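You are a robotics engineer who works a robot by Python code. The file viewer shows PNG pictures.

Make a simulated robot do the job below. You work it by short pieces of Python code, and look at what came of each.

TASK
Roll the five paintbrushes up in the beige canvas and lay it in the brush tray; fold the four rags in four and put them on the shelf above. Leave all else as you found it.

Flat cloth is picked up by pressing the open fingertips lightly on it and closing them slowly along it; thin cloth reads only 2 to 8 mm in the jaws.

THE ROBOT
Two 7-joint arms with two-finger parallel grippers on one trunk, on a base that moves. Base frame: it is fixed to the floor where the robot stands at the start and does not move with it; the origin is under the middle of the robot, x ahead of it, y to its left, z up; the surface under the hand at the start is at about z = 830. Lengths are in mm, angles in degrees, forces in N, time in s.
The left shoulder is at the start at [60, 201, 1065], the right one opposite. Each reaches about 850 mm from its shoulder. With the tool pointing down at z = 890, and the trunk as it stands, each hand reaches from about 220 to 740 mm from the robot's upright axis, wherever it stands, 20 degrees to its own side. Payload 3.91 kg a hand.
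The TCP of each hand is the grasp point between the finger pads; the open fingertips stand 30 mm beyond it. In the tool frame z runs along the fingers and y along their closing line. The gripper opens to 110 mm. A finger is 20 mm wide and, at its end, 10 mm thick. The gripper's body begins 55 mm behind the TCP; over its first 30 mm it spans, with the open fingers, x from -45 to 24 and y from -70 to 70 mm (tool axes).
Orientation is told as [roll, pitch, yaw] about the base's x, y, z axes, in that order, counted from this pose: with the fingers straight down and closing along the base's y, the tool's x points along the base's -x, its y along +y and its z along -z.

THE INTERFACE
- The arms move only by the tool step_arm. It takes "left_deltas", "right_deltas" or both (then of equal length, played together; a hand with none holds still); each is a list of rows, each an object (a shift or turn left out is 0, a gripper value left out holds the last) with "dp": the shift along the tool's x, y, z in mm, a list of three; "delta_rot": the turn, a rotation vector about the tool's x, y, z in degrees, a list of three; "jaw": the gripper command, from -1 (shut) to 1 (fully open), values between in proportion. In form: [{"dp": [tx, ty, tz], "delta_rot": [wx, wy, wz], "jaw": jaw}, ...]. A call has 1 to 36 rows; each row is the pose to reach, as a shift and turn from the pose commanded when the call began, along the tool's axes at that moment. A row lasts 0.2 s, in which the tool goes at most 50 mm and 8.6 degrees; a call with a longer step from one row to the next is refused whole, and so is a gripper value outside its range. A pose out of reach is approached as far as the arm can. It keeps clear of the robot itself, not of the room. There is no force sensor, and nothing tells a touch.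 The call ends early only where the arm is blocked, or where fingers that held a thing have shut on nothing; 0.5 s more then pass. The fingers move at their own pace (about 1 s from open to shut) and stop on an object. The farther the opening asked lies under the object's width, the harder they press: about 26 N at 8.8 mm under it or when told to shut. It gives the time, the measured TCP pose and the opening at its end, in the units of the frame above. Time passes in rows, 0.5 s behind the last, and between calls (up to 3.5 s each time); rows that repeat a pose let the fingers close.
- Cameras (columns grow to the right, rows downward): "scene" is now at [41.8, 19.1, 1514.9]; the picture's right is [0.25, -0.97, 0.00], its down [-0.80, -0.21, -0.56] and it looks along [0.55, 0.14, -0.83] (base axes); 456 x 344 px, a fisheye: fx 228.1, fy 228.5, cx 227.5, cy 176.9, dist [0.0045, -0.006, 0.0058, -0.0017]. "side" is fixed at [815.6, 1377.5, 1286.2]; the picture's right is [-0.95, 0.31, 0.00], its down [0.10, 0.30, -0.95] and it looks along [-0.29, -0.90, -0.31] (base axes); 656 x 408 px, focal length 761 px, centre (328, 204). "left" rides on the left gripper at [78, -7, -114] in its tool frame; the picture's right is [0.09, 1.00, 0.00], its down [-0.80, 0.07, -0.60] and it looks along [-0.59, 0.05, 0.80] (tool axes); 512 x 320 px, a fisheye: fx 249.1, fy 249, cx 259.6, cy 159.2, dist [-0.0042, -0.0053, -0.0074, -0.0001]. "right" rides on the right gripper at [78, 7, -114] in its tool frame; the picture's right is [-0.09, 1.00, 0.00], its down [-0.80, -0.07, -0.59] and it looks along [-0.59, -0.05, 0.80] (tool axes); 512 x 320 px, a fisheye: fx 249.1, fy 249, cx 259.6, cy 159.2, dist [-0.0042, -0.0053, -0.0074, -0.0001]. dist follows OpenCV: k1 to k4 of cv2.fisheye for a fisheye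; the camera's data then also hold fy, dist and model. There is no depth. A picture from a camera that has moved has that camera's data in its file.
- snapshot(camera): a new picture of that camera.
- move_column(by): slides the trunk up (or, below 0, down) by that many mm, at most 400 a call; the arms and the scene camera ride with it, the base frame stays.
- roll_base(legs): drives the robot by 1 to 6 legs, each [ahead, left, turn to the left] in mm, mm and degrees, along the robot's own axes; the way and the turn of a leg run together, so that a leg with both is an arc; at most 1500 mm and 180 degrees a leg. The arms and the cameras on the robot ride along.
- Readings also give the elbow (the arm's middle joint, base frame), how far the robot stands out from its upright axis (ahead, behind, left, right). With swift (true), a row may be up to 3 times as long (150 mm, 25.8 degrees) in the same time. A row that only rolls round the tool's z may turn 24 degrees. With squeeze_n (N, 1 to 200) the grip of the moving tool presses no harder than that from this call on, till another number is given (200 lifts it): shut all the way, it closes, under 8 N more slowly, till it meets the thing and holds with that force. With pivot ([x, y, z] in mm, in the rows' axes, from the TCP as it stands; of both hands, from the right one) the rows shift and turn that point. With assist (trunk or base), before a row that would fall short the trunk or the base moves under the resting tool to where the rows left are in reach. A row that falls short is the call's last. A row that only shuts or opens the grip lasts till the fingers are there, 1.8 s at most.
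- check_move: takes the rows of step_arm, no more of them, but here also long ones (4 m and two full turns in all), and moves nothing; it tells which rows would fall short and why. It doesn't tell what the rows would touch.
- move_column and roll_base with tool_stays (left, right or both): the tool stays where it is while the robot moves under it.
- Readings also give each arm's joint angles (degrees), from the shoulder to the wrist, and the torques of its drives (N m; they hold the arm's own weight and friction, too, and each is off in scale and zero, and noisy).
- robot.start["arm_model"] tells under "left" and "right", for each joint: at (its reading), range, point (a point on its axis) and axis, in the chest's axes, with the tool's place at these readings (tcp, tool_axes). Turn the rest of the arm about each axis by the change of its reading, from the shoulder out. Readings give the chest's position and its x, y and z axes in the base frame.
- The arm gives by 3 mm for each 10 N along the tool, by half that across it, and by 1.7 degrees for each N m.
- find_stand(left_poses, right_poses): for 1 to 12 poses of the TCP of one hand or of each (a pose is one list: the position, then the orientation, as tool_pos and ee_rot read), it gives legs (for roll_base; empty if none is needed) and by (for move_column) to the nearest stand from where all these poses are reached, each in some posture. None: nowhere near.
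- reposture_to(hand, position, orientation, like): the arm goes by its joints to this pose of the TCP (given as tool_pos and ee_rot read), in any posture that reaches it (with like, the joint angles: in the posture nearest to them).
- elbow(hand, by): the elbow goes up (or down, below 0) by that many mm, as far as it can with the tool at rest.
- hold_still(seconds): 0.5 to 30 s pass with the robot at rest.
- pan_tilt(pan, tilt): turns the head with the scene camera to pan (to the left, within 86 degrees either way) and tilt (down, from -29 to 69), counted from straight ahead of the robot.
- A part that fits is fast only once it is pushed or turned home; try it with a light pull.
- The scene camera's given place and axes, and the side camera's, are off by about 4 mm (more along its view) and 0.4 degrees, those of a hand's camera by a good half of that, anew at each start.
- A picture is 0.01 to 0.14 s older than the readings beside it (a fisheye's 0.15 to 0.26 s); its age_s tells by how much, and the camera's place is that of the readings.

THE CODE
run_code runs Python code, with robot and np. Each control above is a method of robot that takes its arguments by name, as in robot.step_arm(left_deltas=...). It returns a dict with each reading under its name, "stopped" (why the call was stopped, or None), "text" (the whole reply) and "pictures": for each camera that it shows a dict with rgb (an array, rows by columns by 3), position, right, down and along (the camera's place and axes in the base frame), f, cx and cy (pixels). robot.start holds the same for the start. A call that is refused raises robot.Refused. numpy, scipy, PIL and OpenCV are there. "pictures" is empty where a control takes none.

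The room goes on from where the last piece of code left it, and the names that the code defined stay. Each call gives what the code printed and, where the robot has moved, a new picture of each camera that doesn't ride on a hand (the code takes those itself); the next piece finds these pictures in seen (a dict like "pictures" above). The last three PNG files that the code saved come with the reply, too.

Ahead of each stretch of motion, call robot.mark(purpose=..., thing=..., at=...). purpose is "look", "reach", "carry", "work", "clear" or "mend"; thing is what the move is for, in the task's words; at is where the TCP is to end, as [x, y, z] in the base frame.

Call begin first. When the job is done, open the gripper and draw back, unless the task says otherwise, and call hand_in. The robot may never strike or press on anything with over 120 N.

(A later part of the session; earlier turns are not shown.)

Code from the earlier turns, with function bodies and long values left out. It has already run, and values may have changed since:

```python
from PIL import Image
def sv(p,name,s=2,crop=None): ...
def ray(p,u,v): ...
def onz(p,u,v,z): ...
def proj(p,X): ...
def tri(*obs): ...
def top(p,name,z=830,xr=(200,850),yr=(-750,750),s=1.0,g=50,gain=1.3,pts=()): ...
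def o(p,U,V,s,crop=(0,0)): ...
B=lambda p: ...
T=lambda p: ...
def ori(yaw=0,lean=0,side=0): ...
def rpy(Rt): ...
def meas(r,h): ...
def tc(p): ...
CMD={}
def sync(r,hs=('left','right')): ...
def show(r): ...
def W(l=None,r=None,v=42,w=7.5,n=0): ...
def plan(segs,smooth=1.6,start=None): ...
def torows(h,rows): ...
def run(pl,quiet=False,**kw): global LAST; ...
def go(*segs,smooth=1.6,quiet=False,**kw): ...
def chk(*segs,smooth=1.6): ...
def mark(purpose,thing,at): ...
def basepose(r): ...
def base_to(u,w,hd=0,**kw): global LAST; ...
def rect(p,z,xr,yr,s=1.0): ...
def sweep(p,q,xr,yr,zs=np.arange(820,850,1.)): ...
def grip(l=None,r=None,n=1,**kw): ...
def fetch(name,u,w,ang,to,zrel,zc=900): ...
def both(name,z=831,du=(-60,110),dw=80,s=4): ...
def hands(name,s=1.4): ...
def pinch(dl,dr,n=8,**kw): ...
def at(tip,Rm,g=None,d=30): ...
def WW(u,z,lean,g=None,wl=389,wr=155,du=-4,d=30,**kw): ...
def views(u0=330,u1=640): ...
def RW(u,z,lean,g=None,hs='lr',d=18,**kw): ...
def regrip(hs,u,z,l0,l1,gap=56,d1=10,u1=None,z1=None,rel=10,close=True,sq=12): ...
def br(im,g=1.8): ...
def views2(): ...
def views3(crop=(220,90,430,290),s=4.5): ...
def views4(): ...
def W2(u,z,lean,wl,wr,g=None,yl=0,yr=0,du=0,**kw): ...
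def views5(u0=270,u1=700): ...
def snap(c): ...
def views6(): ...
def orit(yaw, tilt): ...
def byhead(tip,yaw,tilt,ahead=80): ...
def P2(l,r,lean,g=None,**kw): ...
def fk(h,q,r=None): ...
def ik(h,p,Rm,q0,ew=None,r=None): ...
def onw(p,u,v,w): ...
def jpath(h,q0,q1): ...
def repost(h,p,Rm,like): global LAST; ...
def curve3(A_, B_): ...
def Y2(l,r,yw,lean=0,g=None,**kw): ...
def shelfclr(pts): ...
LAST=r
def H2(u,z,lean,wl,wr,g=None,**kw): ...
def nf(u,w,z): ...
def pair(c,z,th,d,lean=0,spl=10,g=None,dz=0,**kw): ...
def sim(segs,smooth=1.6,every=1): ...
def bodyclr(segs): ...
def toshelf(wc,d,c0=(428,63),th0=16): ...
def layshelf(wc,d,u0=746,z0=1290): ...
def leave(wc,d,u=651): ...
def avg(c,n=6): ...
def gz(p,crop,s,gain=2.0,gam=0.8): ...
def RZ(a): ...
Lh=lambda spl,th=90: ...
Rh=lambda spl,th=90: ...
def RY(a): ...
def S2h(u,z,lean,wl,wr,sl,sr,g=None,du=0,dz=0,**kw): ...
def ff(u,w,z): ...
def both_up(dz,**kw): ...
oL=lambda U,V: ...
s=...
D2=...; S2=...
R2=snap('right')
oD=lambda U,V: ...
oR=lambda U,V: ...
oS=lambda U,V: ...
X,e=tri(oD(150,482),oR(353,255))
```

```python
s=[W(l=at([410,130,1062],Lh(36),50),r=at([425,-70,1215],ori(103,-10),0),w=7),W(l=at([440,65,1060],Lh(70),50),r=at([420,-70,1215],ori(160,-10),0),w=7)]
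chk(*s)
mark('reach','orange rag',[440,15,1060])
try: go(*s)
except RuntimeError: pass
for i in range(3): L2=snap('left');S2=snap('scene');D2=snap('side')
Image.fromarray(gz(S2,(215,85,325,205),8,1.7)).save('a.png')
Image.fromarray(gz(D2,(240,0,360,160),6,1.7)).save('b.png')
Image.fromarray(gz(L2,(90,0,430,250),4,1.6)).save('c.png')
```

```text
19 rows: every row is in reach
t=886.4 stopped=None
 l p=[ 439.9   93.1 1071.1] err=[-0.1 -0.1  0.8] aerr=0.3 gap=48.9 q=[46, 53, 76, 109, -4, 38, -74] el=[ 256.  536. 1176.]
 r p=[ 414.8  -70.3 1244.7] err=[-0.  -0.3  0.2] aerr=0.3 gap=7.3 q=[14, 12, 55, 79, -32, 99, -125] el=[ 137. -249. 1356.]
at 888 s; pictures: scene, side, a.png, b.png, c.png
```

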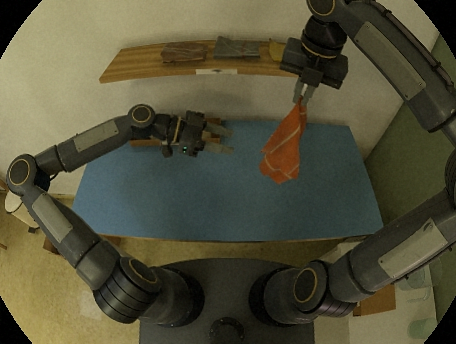

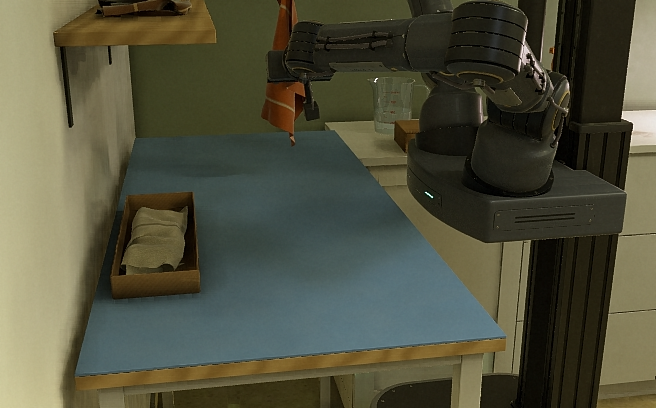

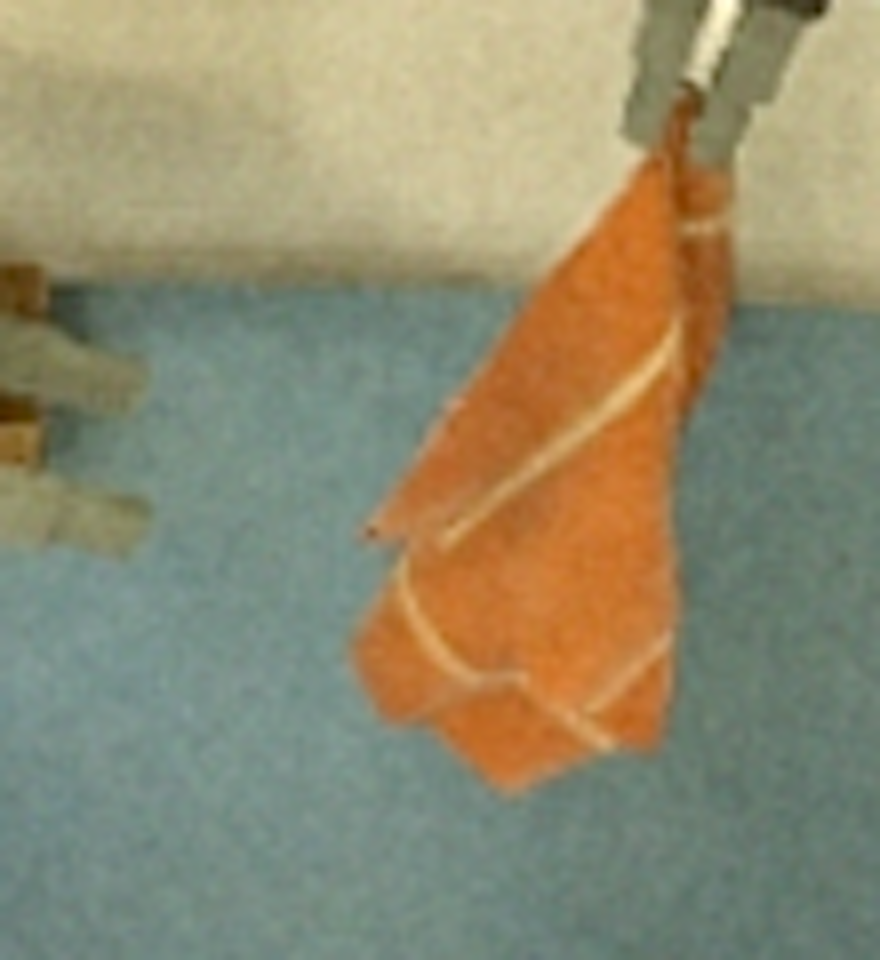

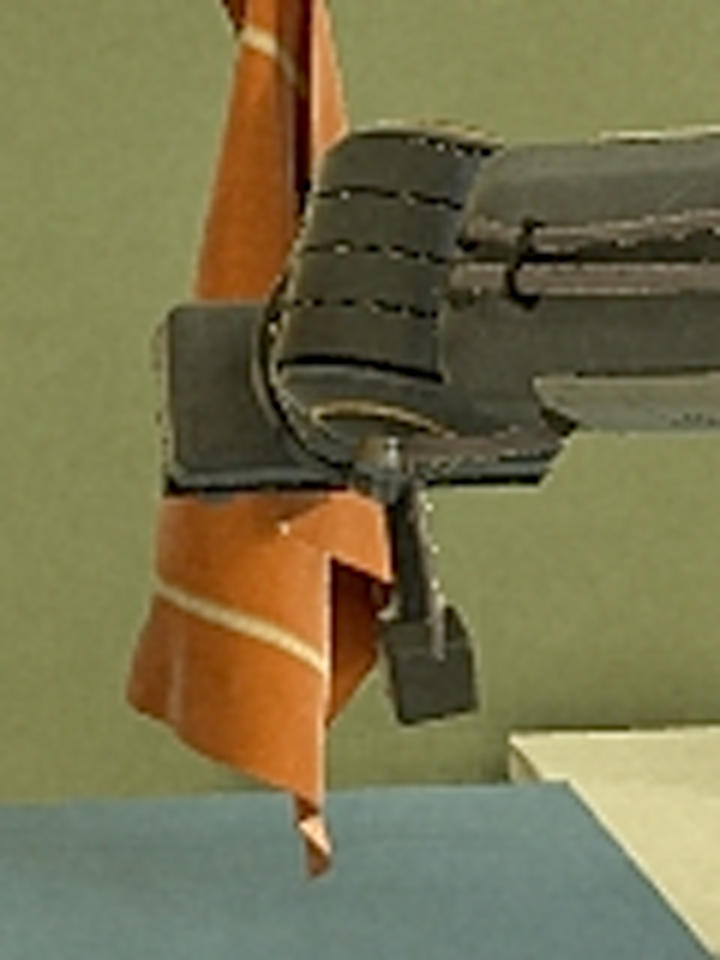

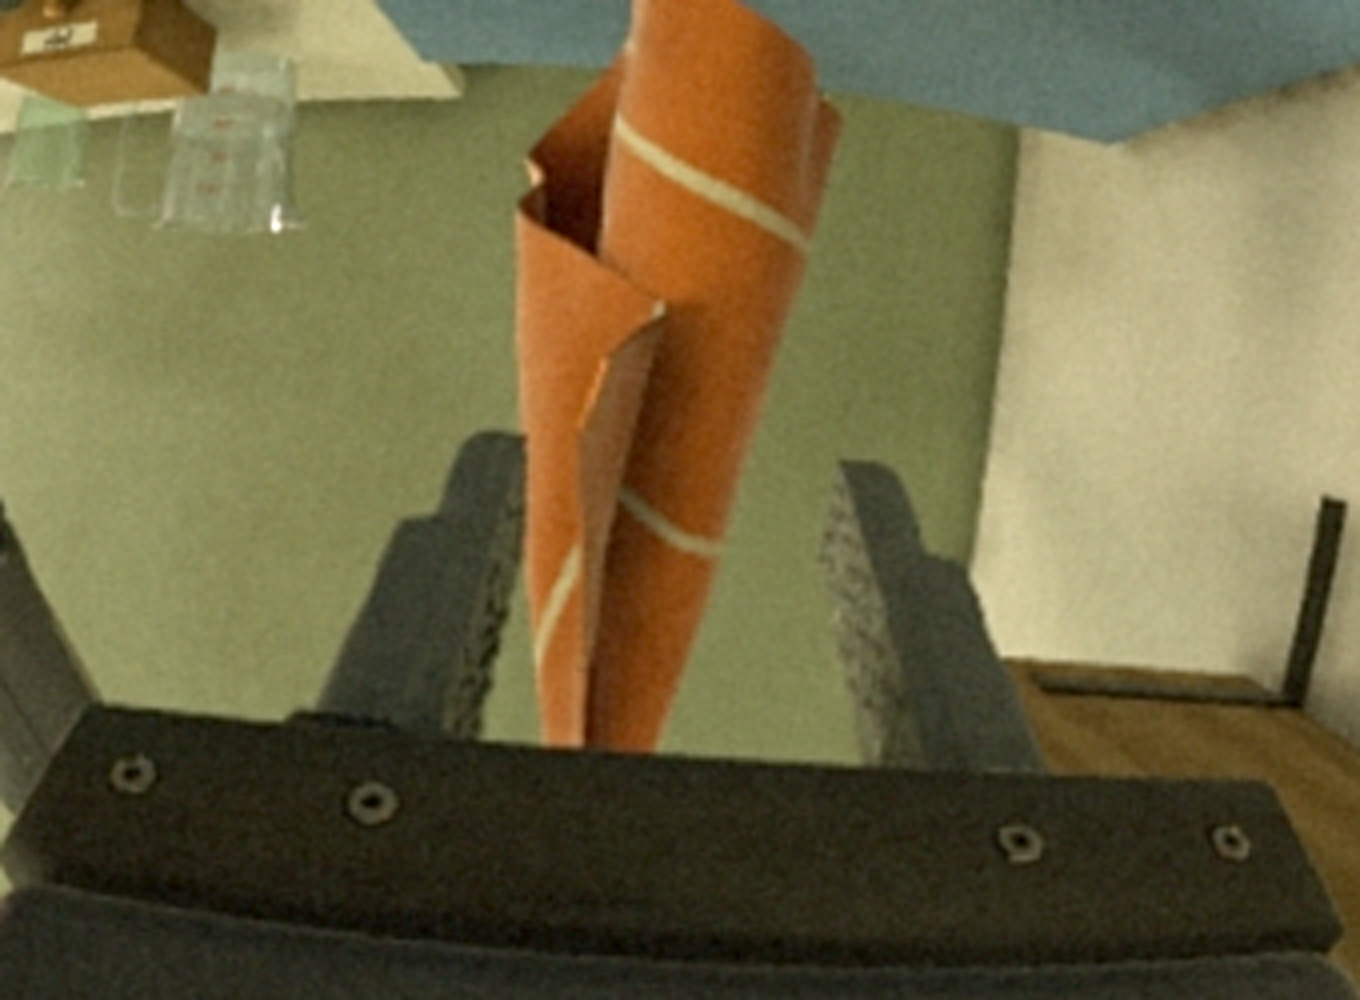

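```python
oL=lambda U,V:o(L2,U,V,4,(90,0));oS=lambda U,V:o(S2,U,V,8,(215,85));oD=lambda U,V:o(D2,U,V,6,(240,0))
p,Rm,_=CMD['left'];tip=p+30*Rm[:,2]
for nm,ob in[('corner',(oL(608,360),oS(366,535))),('stripe end',(oL(662,308),oS(447,548),oD(285,528))),('edge1',(oL(583,430),oS(415,463))),('edge2',(oL(587,600),oS(480,370))),('stripe mid',(oL(577,553),oS(560,455)))]:
    X,e=tri(*ob);print(nm,X,e,'tool',(Rm.T@(X-tip)).round())
Image.fromarray(gz(avg('scene',3),(250,130,290,170),20,1.7)).save('a.png');Image.fromarray(gz(avg('left',3),(205,50,285,150),9,1.7)).save('b.png')
```

```text
corner [ 424.7   -4.3 1041.6] [[1.7, 1.5], [-0.0, 0.8]] tool [ -6. -15.  71.]
stripe end [ 433.7  -34.4 1027.1] [[-0.9, 1.0], [0.0, 0.1], [-0.5, 0.5]] tool [ -3.  -6. 105.]
edge1 [ 425.2  -17.4 1064.7] [[7.1, 7.2], [0.0, 4.0]] tool [-33. -15.  76.]
edge2 [ 426.3  -32.2 1109.9] [[4.6, 5.0], [0.4, 3.1]] tool [-80. -14.  74.]
stripe mid [ 415.5  -56.8 1096.7] [[-0.4, -0.4], [-0.0, -0.3]] tool [-76. -24. 102.]
at 888 s; pictures: a.png, b.png
```

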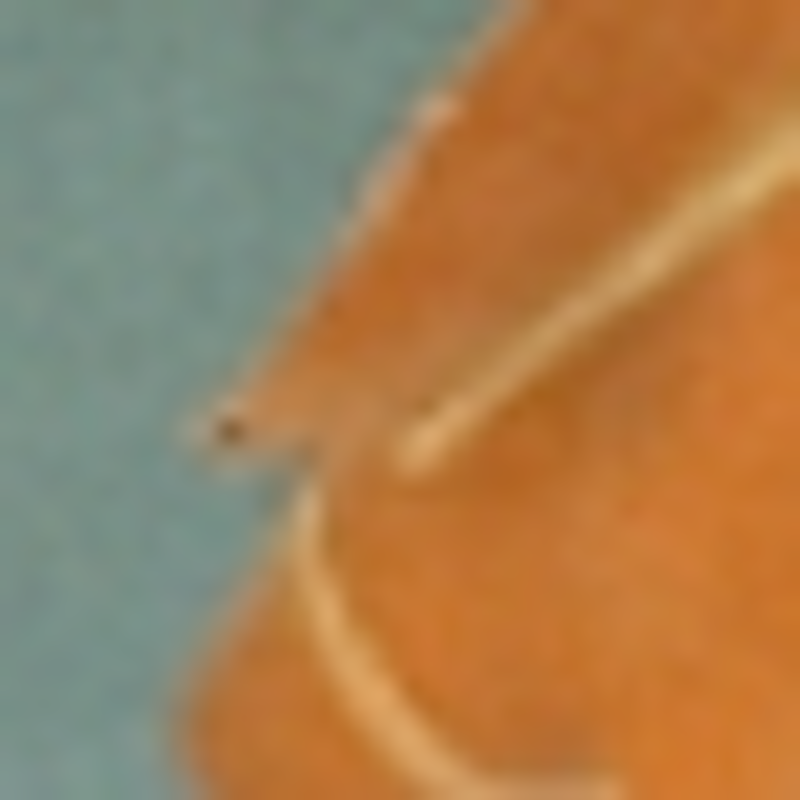

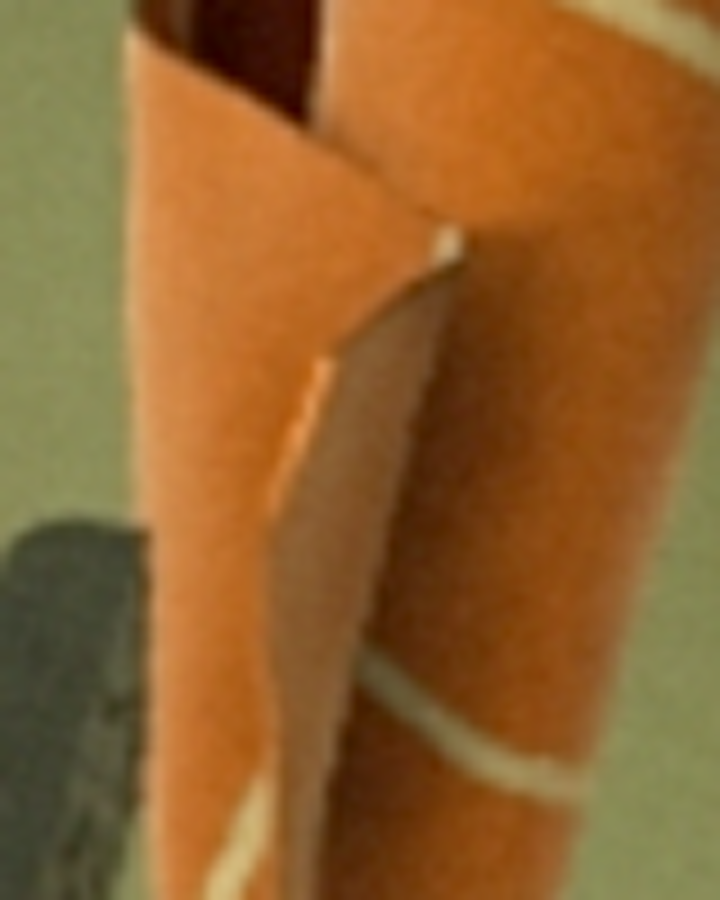

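```python
go(W(l=(p+Rm@np.array([-15,-13,55.]),Rm,40),v=22),W(l=(p+Rm@np.array([-16,-12,93.]),Rm,38),v=14),smooth=1.0,quiet=True)
grip(l=0,n=2)
L2=snap('left');S2=snap('scene')
Image.fromarray(gz(S2,(225,85,325,195),8,1.7)).save('a.png')
Image.fromarray(gz(L2,(130,0,390,230),3.5,1.8)).save('c.png')
tl=CMD['left'][0]+30*CMD['left'][1][:,2];tr=CMD['right'][0]+30*CMD['right'][1][:,2];print(tl,tr,np.linalg.norm(tl-tr))
```

```text
t=891.5 stopped=None
 l p=[4.2720e+02 3.0000e-01 1.0544e+03] err=[-0.8 -0.1  0.9] aerr=0.1 gap=1.8 q=[30, 55, 68, 110, -6, 23, -69] el=[ 312.  478. 1184.]
 r p=[ 414.9  -70.5 1244.7] err=[ 0.1 -0.5  0.2] aerr=0.2 gap=7.3 q=[14, 12, 55, 78, -32, 99, -125] el=[ 137. -249. 1356.]
[ 428.          -27.86373603 1043.2272086 ] [ 420.  -70. 1215.] 177.04619907210642
at 892 s; pictures: scene, side, a.png, c.png
```

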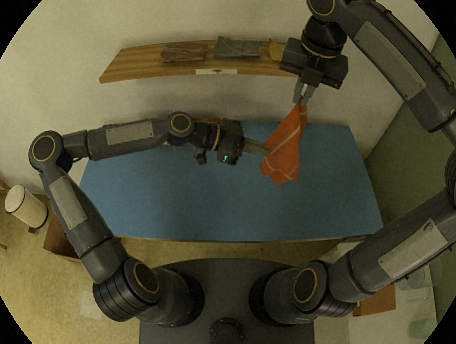

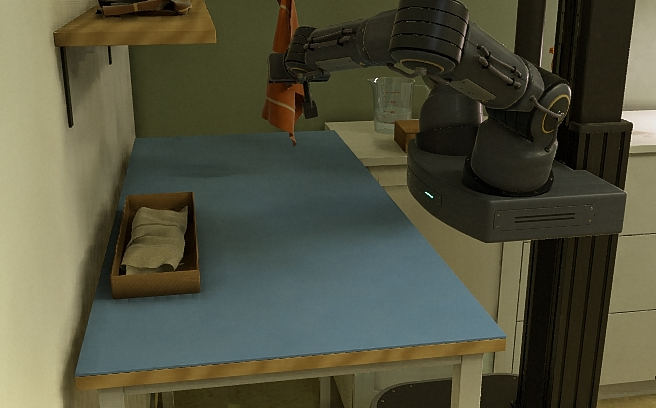

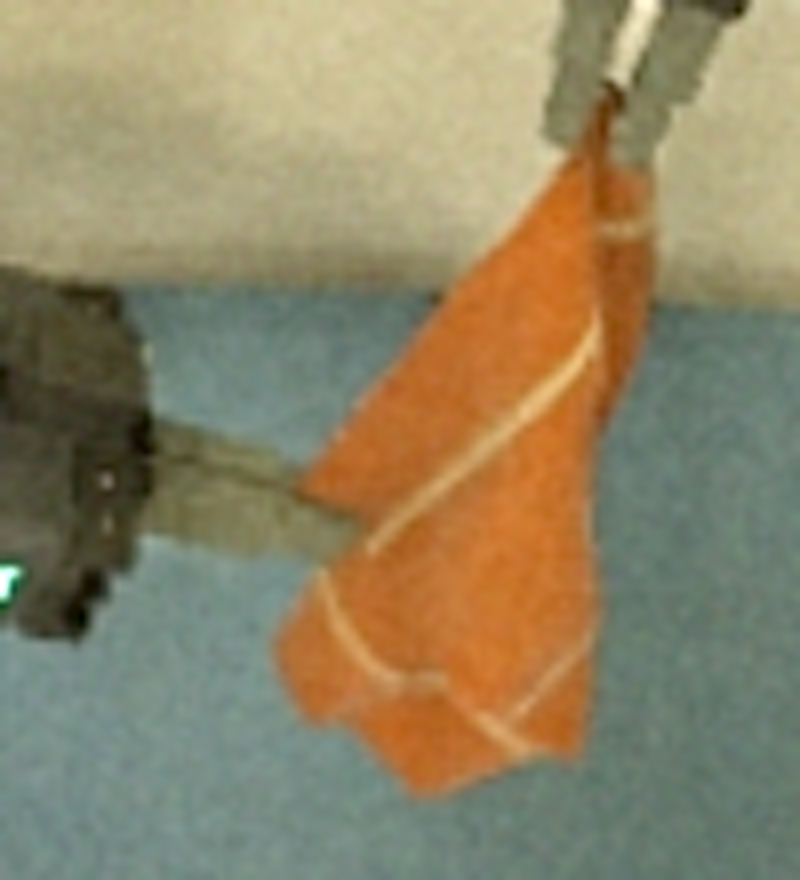

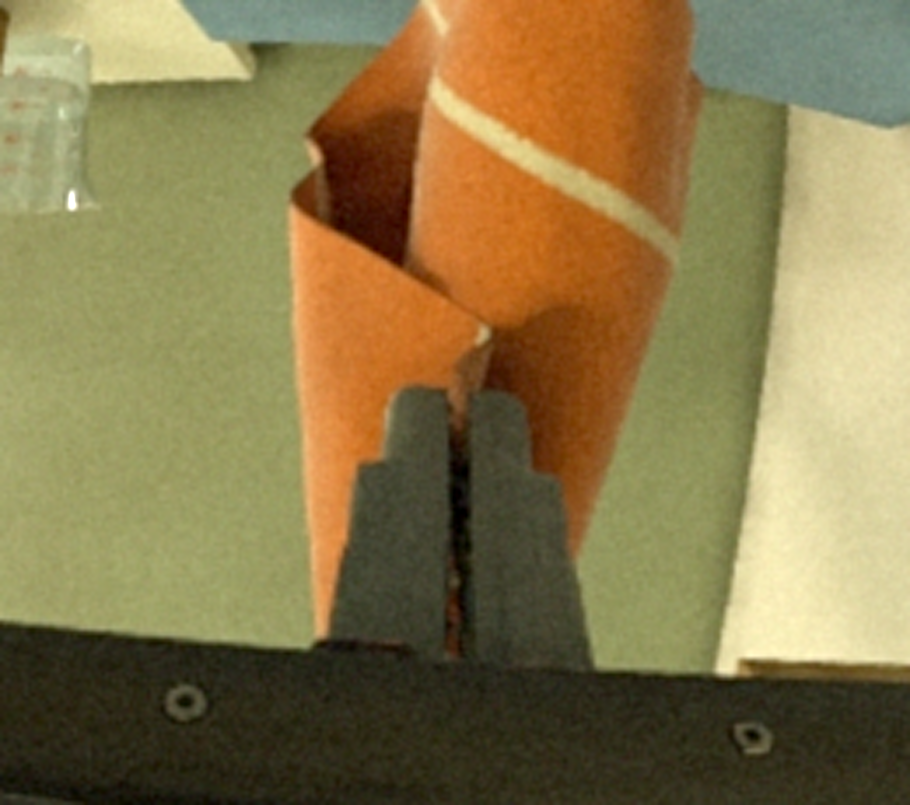

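```python
s=[W(l=at([420,55,1075],Lh(52),0),r=at([410,-60,1200],ori(135,-7),0),v=28),
   W(l=at([395,125,1112],Lh(28),0),r=at([390,-35,1168],RZ(20)@Rh(8),0),v=28),
   W(l=at([370,162,1140],Lh(10),0),r=at([370,-12,1140],Rh(14),0),v=25)]
chk(*s)
pl=plan(s);print([round(float(np.linalg.norm((a[0]+30*a[1][:,2])-(b[0]+30*b[1][:,2])))) for a,b in zip(pl['left'],pl['right'])])
mark('work','orange rag',[370,75,1168])
try: go(*s)
except RuntimeError: pass
for i in range(2): L2=snap('left');S2=snap('scene');D2=snap('side');R2=snap('right')
Image.fromarray(gz(S2,(160,110,310,240),7,1.6)).save('a.png')
Image.fromarray(gz(D2,(270,0,410,200),4.5,1.6)).save('b.png')
Image.fromarray(np.hstack([gz(L2,(0,0,512,320),1.6,1.5),gz(R2,(0,0,512,320),1.6,1.5)])).save('c.png')
```

```text
12 rows: every row is in reach
[175, 170, 168, 168, 167, 165, 165, 168, 169, 170, 173, 174]
t=894.6 stopped=None
 l p=[ 369.5  167.  1169.9] err=[-0.5 -0.2  0.4] aerr=0.3 gap=1.8 q=[21, 14, 63, 94, -20, 87, -45] el=[ 146.  422. 1349.]
 r p=[ 370.2  -19.7 1168.9] err=[ 0.2 -0.5 -0.2] aerr=0.3 gap=7.8 q=[13, 7, 44, 95, -10, 83, -57] el=[ 108. -244. 1363.]
at 897 s; pictures: scene, side, a.png, b.png, c.png
```

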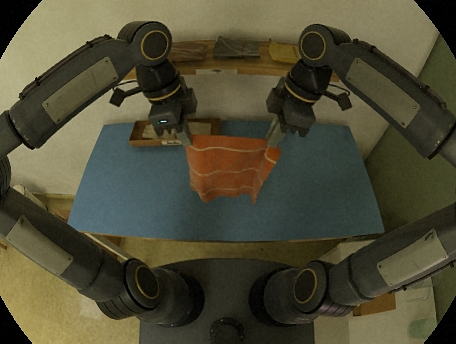

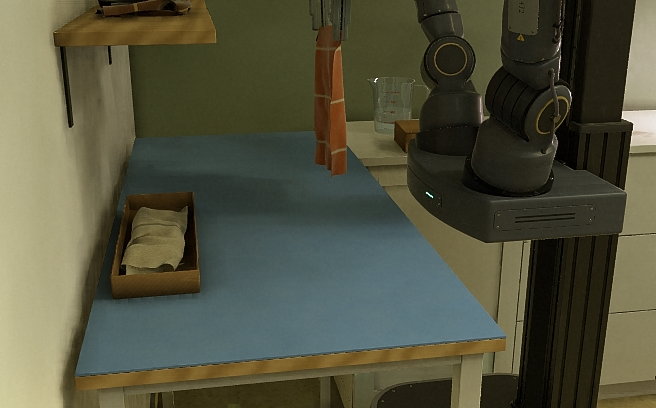

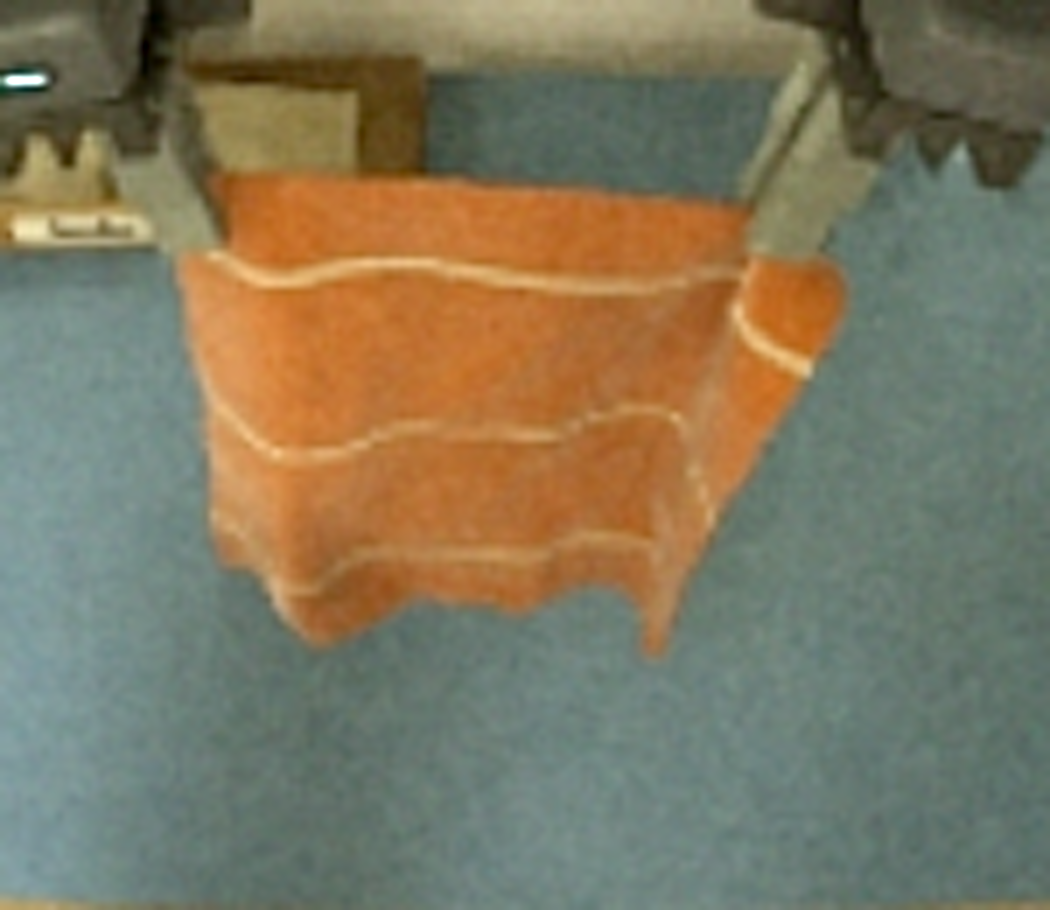

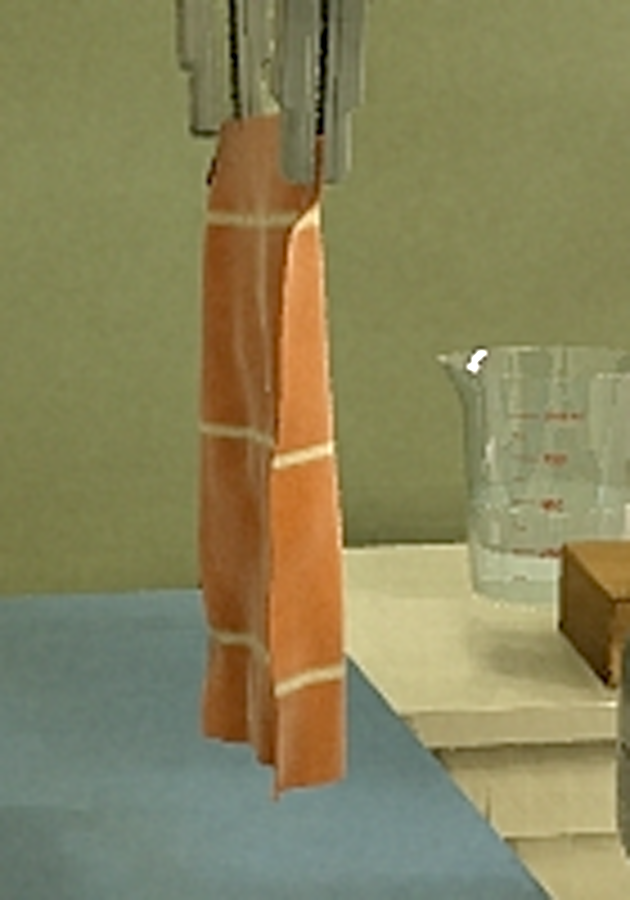

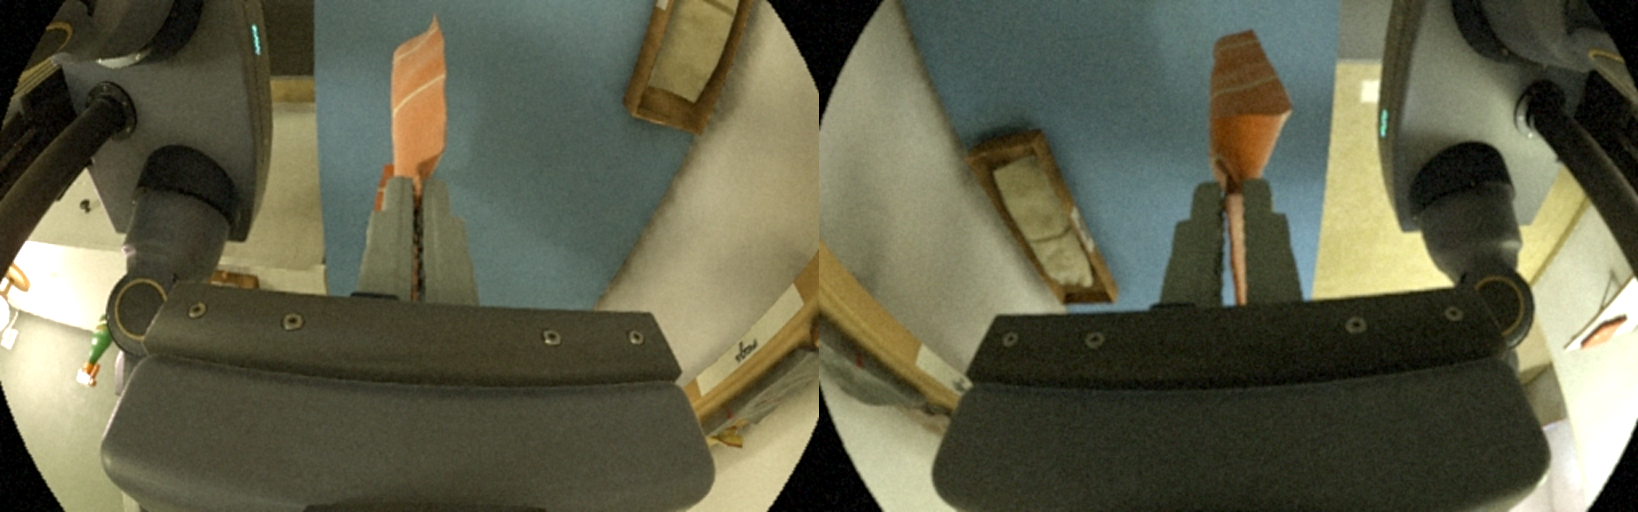

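```python
Image.fromarray(gz(S2,(0,170,230,344),5,1.8)).save('a.png')
for z in(0,200):print([onz(S2,u_,v_,z).round()[:2].tolist() for u_,v_ in[(85,262),(120,245),(48,250),(30,228)]])
print(LAST['stands out'] if 'stands out' in LAST else None,basepose(LAST))
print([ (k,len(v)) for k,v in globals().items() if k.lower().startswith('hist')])
```

```text
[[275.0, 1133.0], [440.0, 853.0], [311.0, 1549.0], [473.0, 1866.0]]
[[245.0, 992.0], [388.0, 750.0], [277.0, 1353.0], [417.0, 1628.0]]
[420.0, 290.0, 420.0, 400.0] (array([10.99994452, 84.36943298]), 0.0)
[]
at 897 s; pictures: a.png
```

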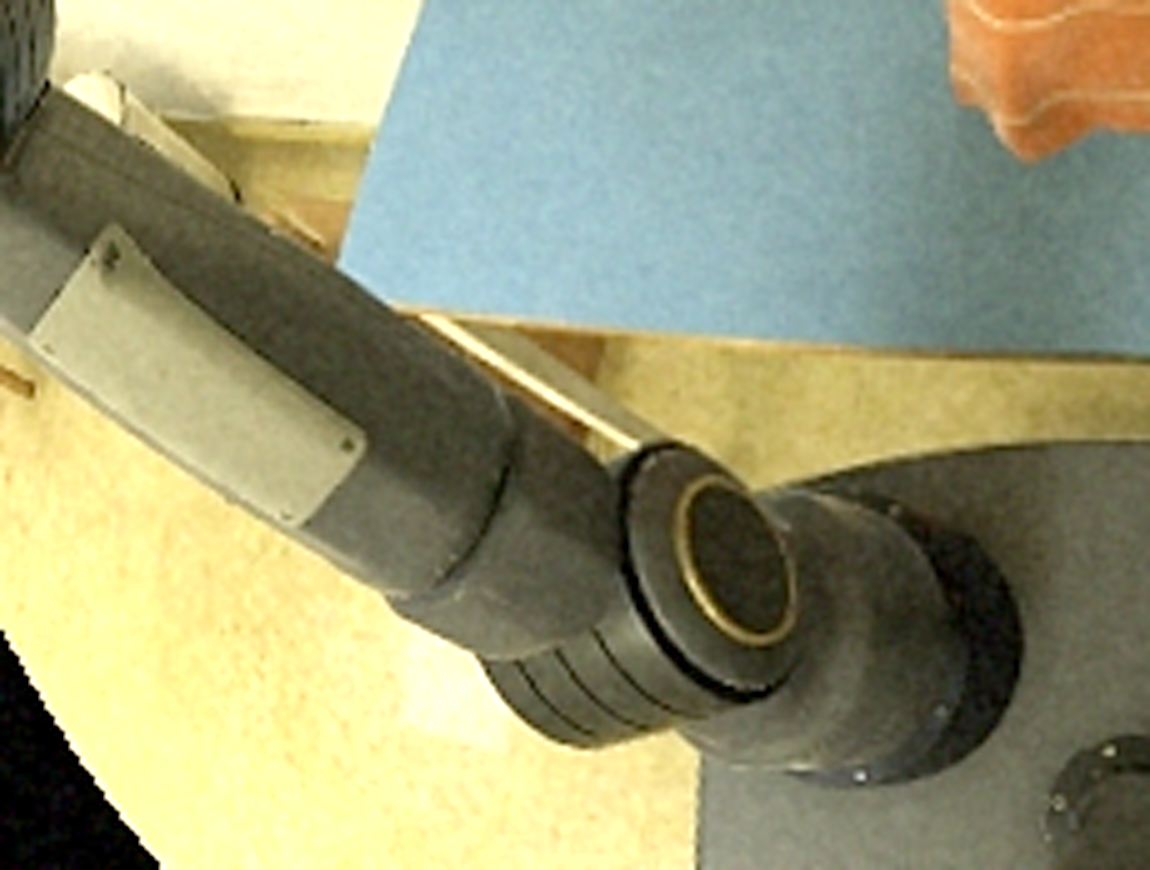

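```python
mark('carry','orange rag',[370,255,1168])
base_to(11,264,0)
tl=CMD['left'][0]+30*CMD['left'][1][:,2];tr=CMD['right'][0]+30*CMD['right'][1][:,2];print(tl,tr,np.linalg.norm(tl-tr))
wl=tl[1];d=np.linalg.norm(tl-tr)
def O2(u,z,lean,dw,yr,sl=8,sr=14,g=0,**kw): return W(l=at([u,wl+dw,z],RY(lean)@Lh(sl),g),r=at([u,wl+dw-d,z],RY(lean)@RZ(yr)@Rh(sr),g),**kw)
s=[O2(238,1130,5,-25,20,v=28),O2(235,950,5,-30,30,v=35),O2(285,897,8,-25,30,v=26),O2(420,878,14,10,28,v=26),O2(515,862,18,25,22,v=24),O2(545,843,20,25,20,sl=6,sr=12,v=16)]
chk(*s);sim(s,every=4)
S2=snap('scene');Image.fromarray(gz(S2,(160,110,310,240),7,1.6)).save('a.png')
```

```text
(array([  7.32807104, 266.07636005]), 0.20000000000000018) None
t=899.1 stopped=None
 l p=[ 369.9  350.2 1170.1] err=[0. 0. 0.] aerr=0.0 gap=1.8 q=[20, 14, 63, 94, -20, 87, -45] el=[ 147.  604. 1349.]
 r p=[ 369.9  163.3 1168.9] err=[0. 0. 0.] aerr=0.0 gap=7.8 q=[13, 7, 44, 95, -10, 83, -57] el=[ 108.  -60. 1363.]
[ 369.88902876  344.9778304  1140.55576741] [ 369.90900736  170.65054601 1139.8166838 ] 174.3288522550877
27 rows: every row is in reach
 0 | l tcp[361, 348, 1169] q=[21, 13, 64, 95, -19, 87, -45] e=0 el=[142, 603, 1350] sh=293 | r tcp[362, 162, 1168] q=[13, 6, 44, 96, -9, 83, -59] e=0 el=[103, -60, 1363] sh=289
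 4 | l tcp[259, 328, 1161] q=[19, -4, 61, 107, -2, 86, -46] e=0 el=[49, 574, 1370] sh=363 | r tcp[261, 142, 1160] q=[10, -10, 36, 109, 4, 90, -81] e=0 el=[10, -42, 1366] sh=345
 8 | l tcp[239, 321, 1046] q=[16, 3, 62, 126, -9, 65, -39] e=0 el=[90, 586, 1366] sh=342 | r tcp[242, 136, 1045] q=[12, -7, 33, 128, 1, 71, -93] e=0 el=[31, -45, 1368] sh=317
12 | l tcp[273, 323, 943] q=[7, 25, 45, 131, -31, 49, -27] e=0 el=[215, 587, 1331] sh=297 | r tcp[277, 138, 942] q=[10, 16, 26, 131, -14, 51, -91] e=0 el=[164, -65, 1349] sh=271
16 | l tcp[365, 343, 916] q=[12, 38, 39, 114, -35, 56, -38] e=0 el=[274, 597, 1286] sh=199 | r tcp[368, 158, 914] q=[6, 34, 22, 111, -17, 57, -88] e=0 el=[260, -53, 1305] sh=178
20 | l tcp[460, 364, 901] q=[13, 49, 36, 92, -35, 69, -50] e=0 el=[321, 595, 1237] sh=112 | r tcp[463, 179, 900] q=[3, 49, 19, 87, -17, 69, -88] e=0 el=[327, -25, 1252] sh=106
24 | l tcp[540, 374, 881] q=[9, 62, 33, 68, -36, 82, -58] e=0 el=[365, 565, 1182] sh=88 | r tcp[542, 189, 879] q=[0, 63, 17, 62, -17, 81, -87] e=0 el=[373, 12, 1193] sh=86
at 900 s; pictures: scene, side, a.png
```

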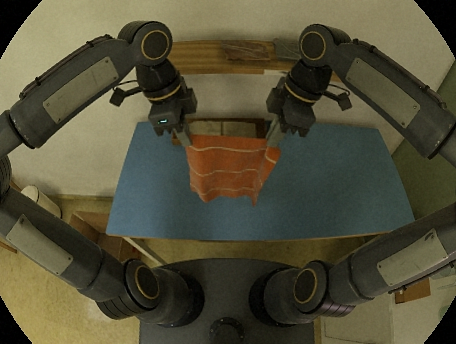

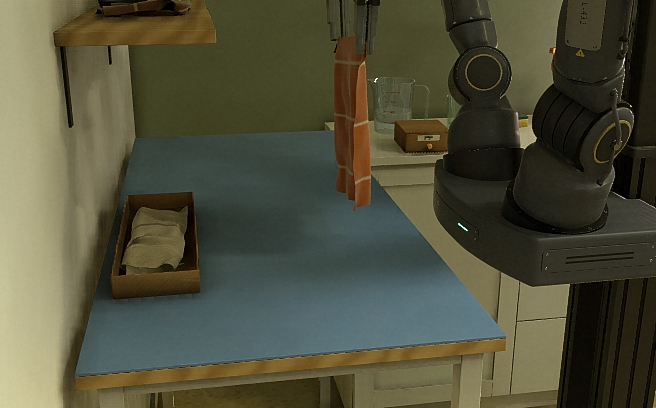

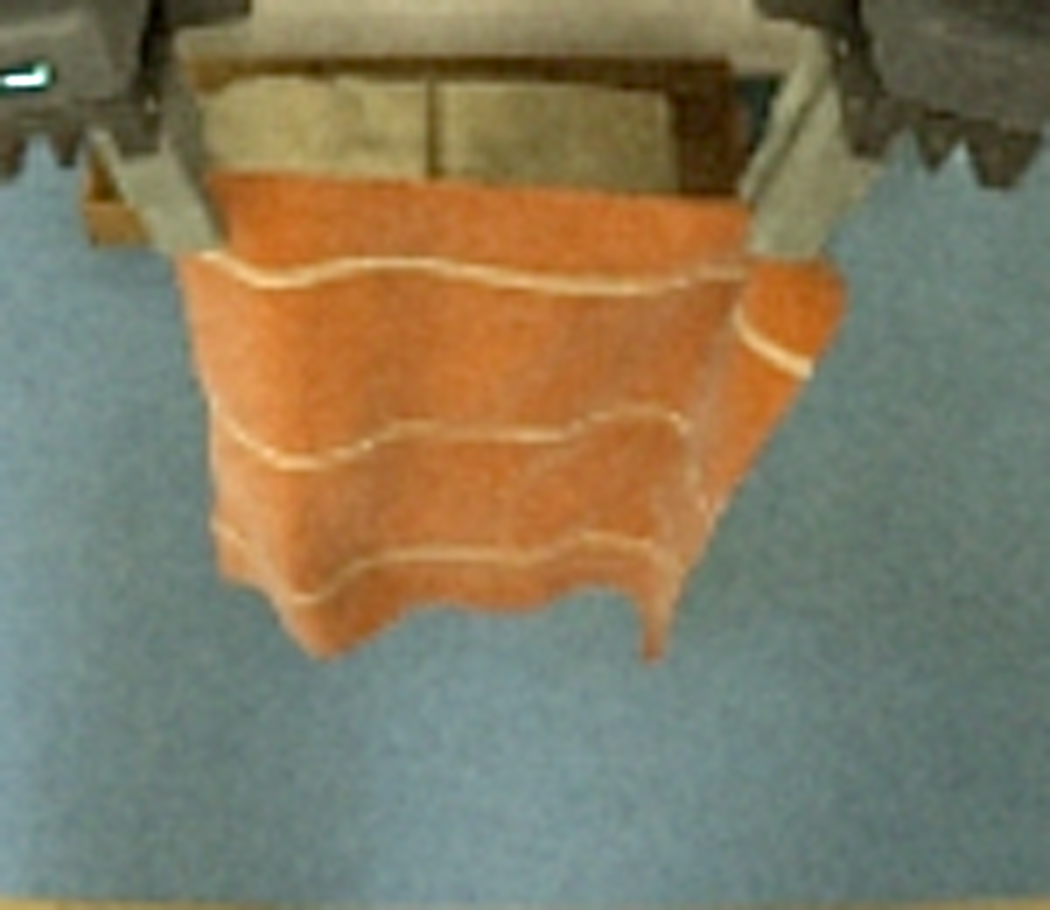

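```python
s=[O2(240,1130,5,12,25,v=28),O2(238,950,5,25,32,v=35),O2(288,897,8,32,32,v=26),O2(420,878,14,58,28,v=26),O2(515,862,18,70,22,v=24),O2(545,843,20,70,20,sl=6,sr=12,v=16)]
chk(*s)
mark('work','orange rag',[555,328,871])
try: go(*s)
except RuntimeError: pass
L2=snap('left');S2=snap('scene');D2=snap('side');R2=snap('right')
top(S2,'a.png',831,(220,620),(100,520),2.4,50,gain=1.6)
Image.fromarray(gz(D2,(200,150,460,310),4.5,1.6)).save('b.png')
Image.fromarray(np.hstack([gz(L2,(0,0,512,320),1.6,1.5),gz(R2,(0,0,512,320),1.6,1.5)])).save('c.png')
```

```text
26 rows: every row is in reach
t=906.8 stopped=None
 l p=[554.9 417.6 870.7] err=[-0.3 -0.5 -0.3] aerr=0.1 gap=1.8 q=[14, 64, 36, 64, -41, 86, -62] el=[ 365.  586. 1164.]
 r p=[556.5 235.4 870. ] err=[-0.6  0.6  0.2] aerr=0.2 gap=7.5 q=[-2, 70, 24, 54, -23, 85, -80] el=[ 389.   36. 1161.]
at 907 s; pictures: scene, side, a.png, b.png, c.png
```

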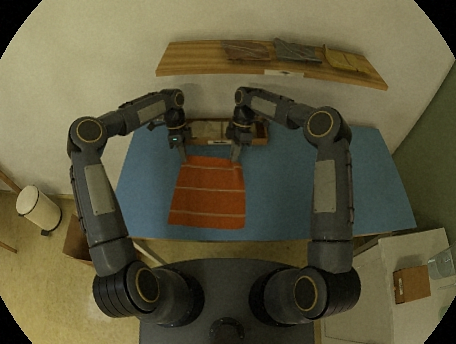

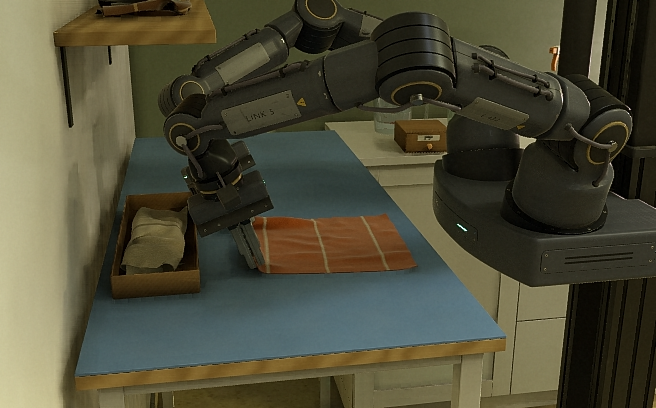

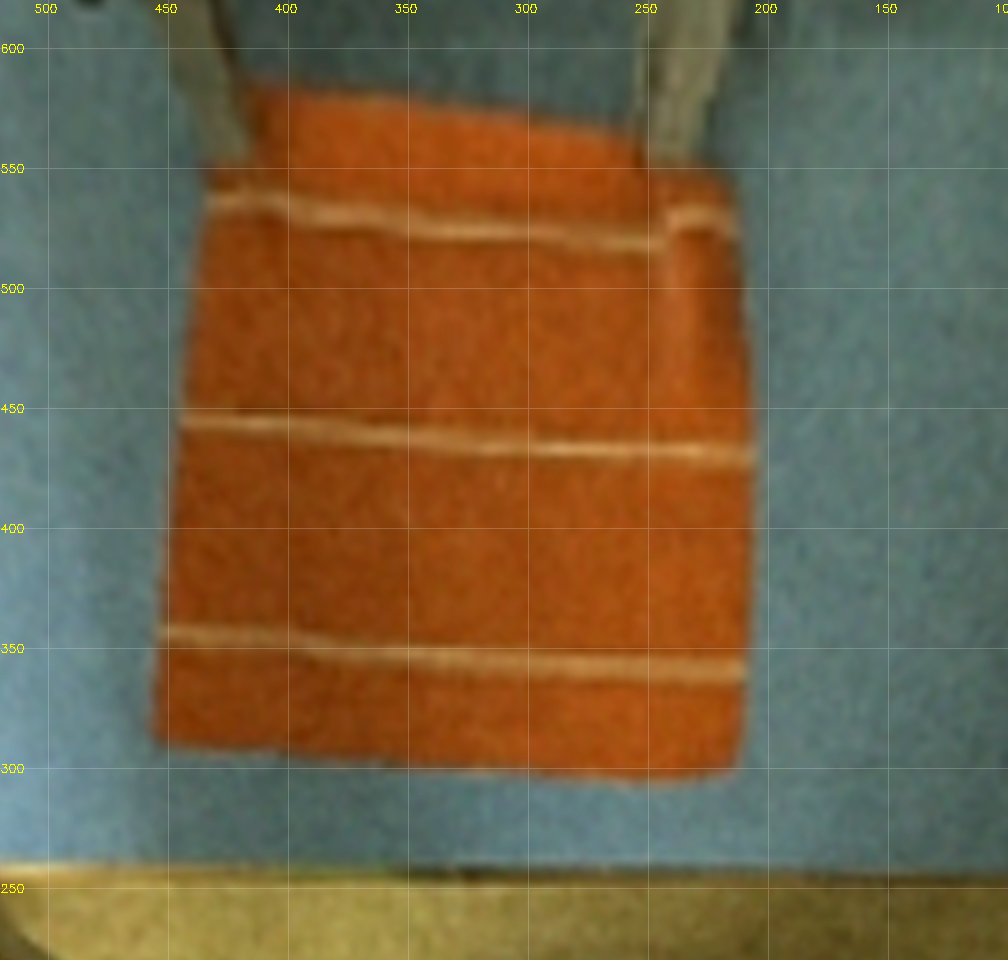

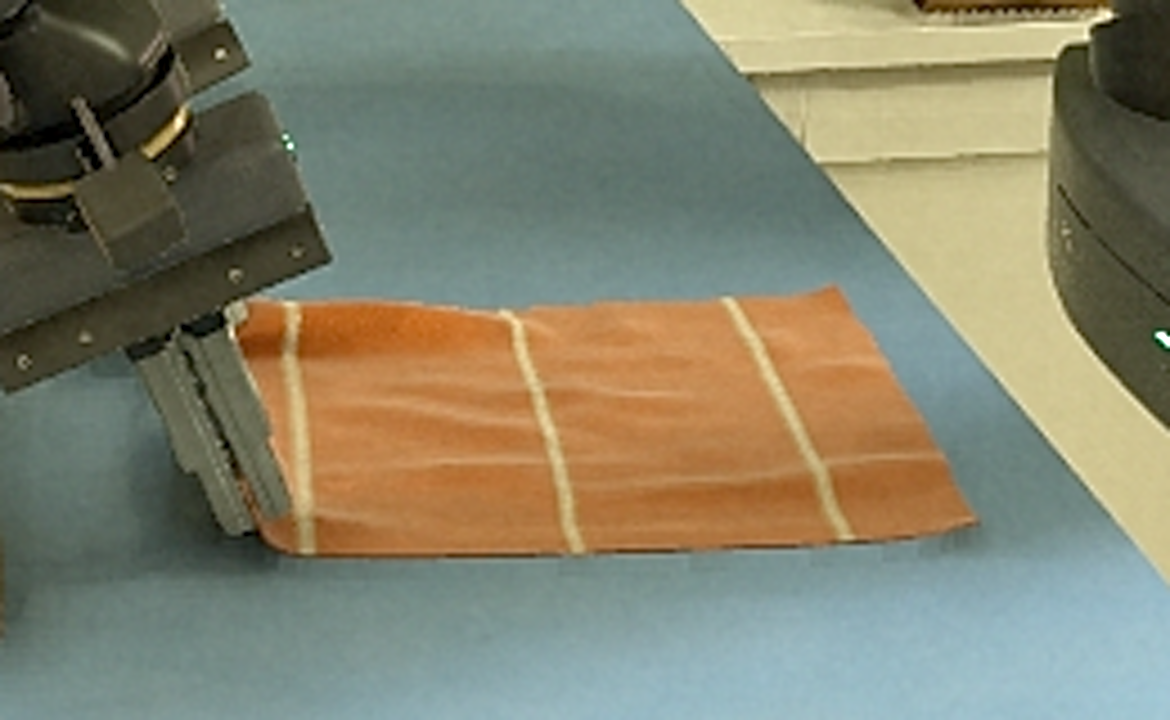

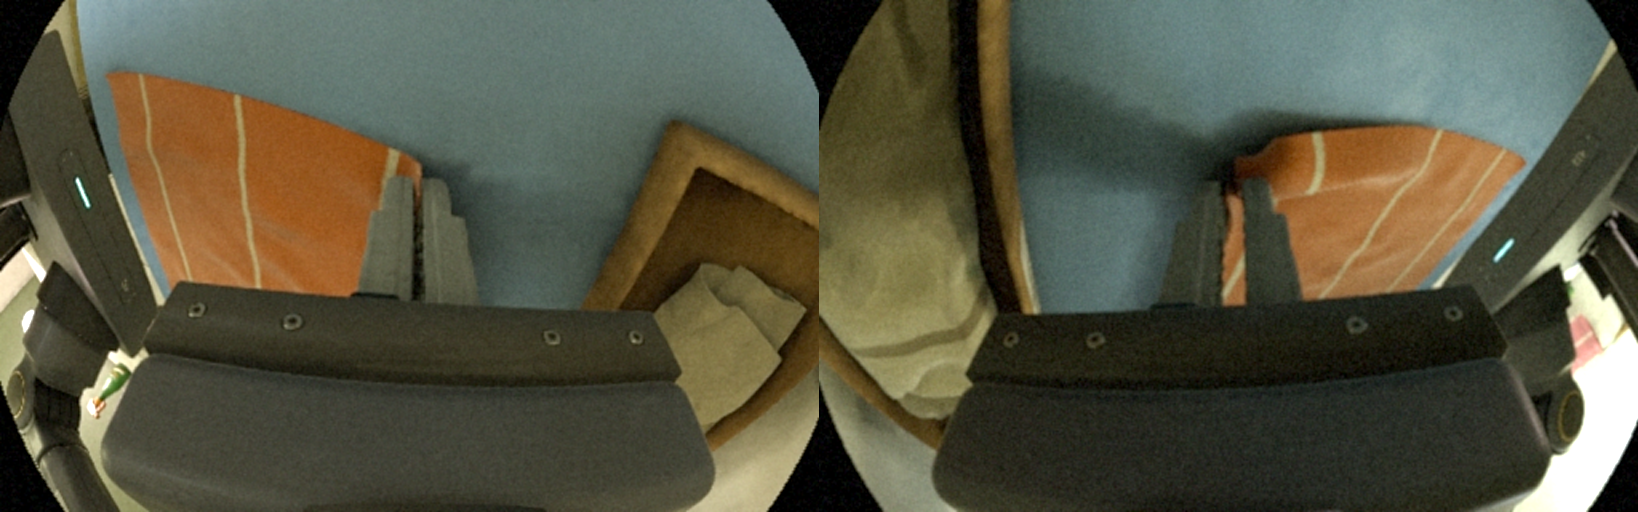

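```python
mark('clear','orange rag',[500,325,925])
wL=wl+70;wR=wl+70-d
def lr(ul,wl_,zl,ur,wr_,zr,lean,yl,yr,g,sl=4,sr=8,**kw): return W(l=at([ul,wl_,zl],RY(lean)@RZ(yl)@Lh(sl),g),r=at([ur,wr_,zr],RY(lean)@RZ(yr)@Rh(sr),g),**kw)
go(lr(547,wL,845,546,wR,843,20,0,20,24,6,12,n=2),lr(558,wL,862,546,wR-26,840,16,0,12,30,v=12),lr(550,wL,888,540,wR-30,878,10,-2,4,40,v=22),lr(445,412,880,435,233,880,0,-4,-4,46,0,0,v=32),smooth=1.2,quiet=True)
mark('reach','orange rag',[435,322,859])
S2=snap('scene');D2=snap('side')
both('c.png',831,(-160,160),60,3.2)
Image.fromarray(gz(D2,(200,170,460,310),4.5,1.6)).save('b.png');show(LAST)
```

```text
t=909.8 stopped=None
 l p=[444.8 412.1 909.5] err=[-0.2  0.1 -0.5] aerr=0.4 gap=46.3 q=[18, 38, 38, 108, -51, 59, -44] el=[ 271.  617. 1276.]
 r p=[434.7 233.5 909.6] err=[-0.3  0.5 -0.4] aerr=0.2 gap=47.1 q=[-17, 42, 13, 103, -34, 52, -33] el=[ 285.   39. 1309.]
at 910 s; pictures: scene, side, c.png, b.png
```

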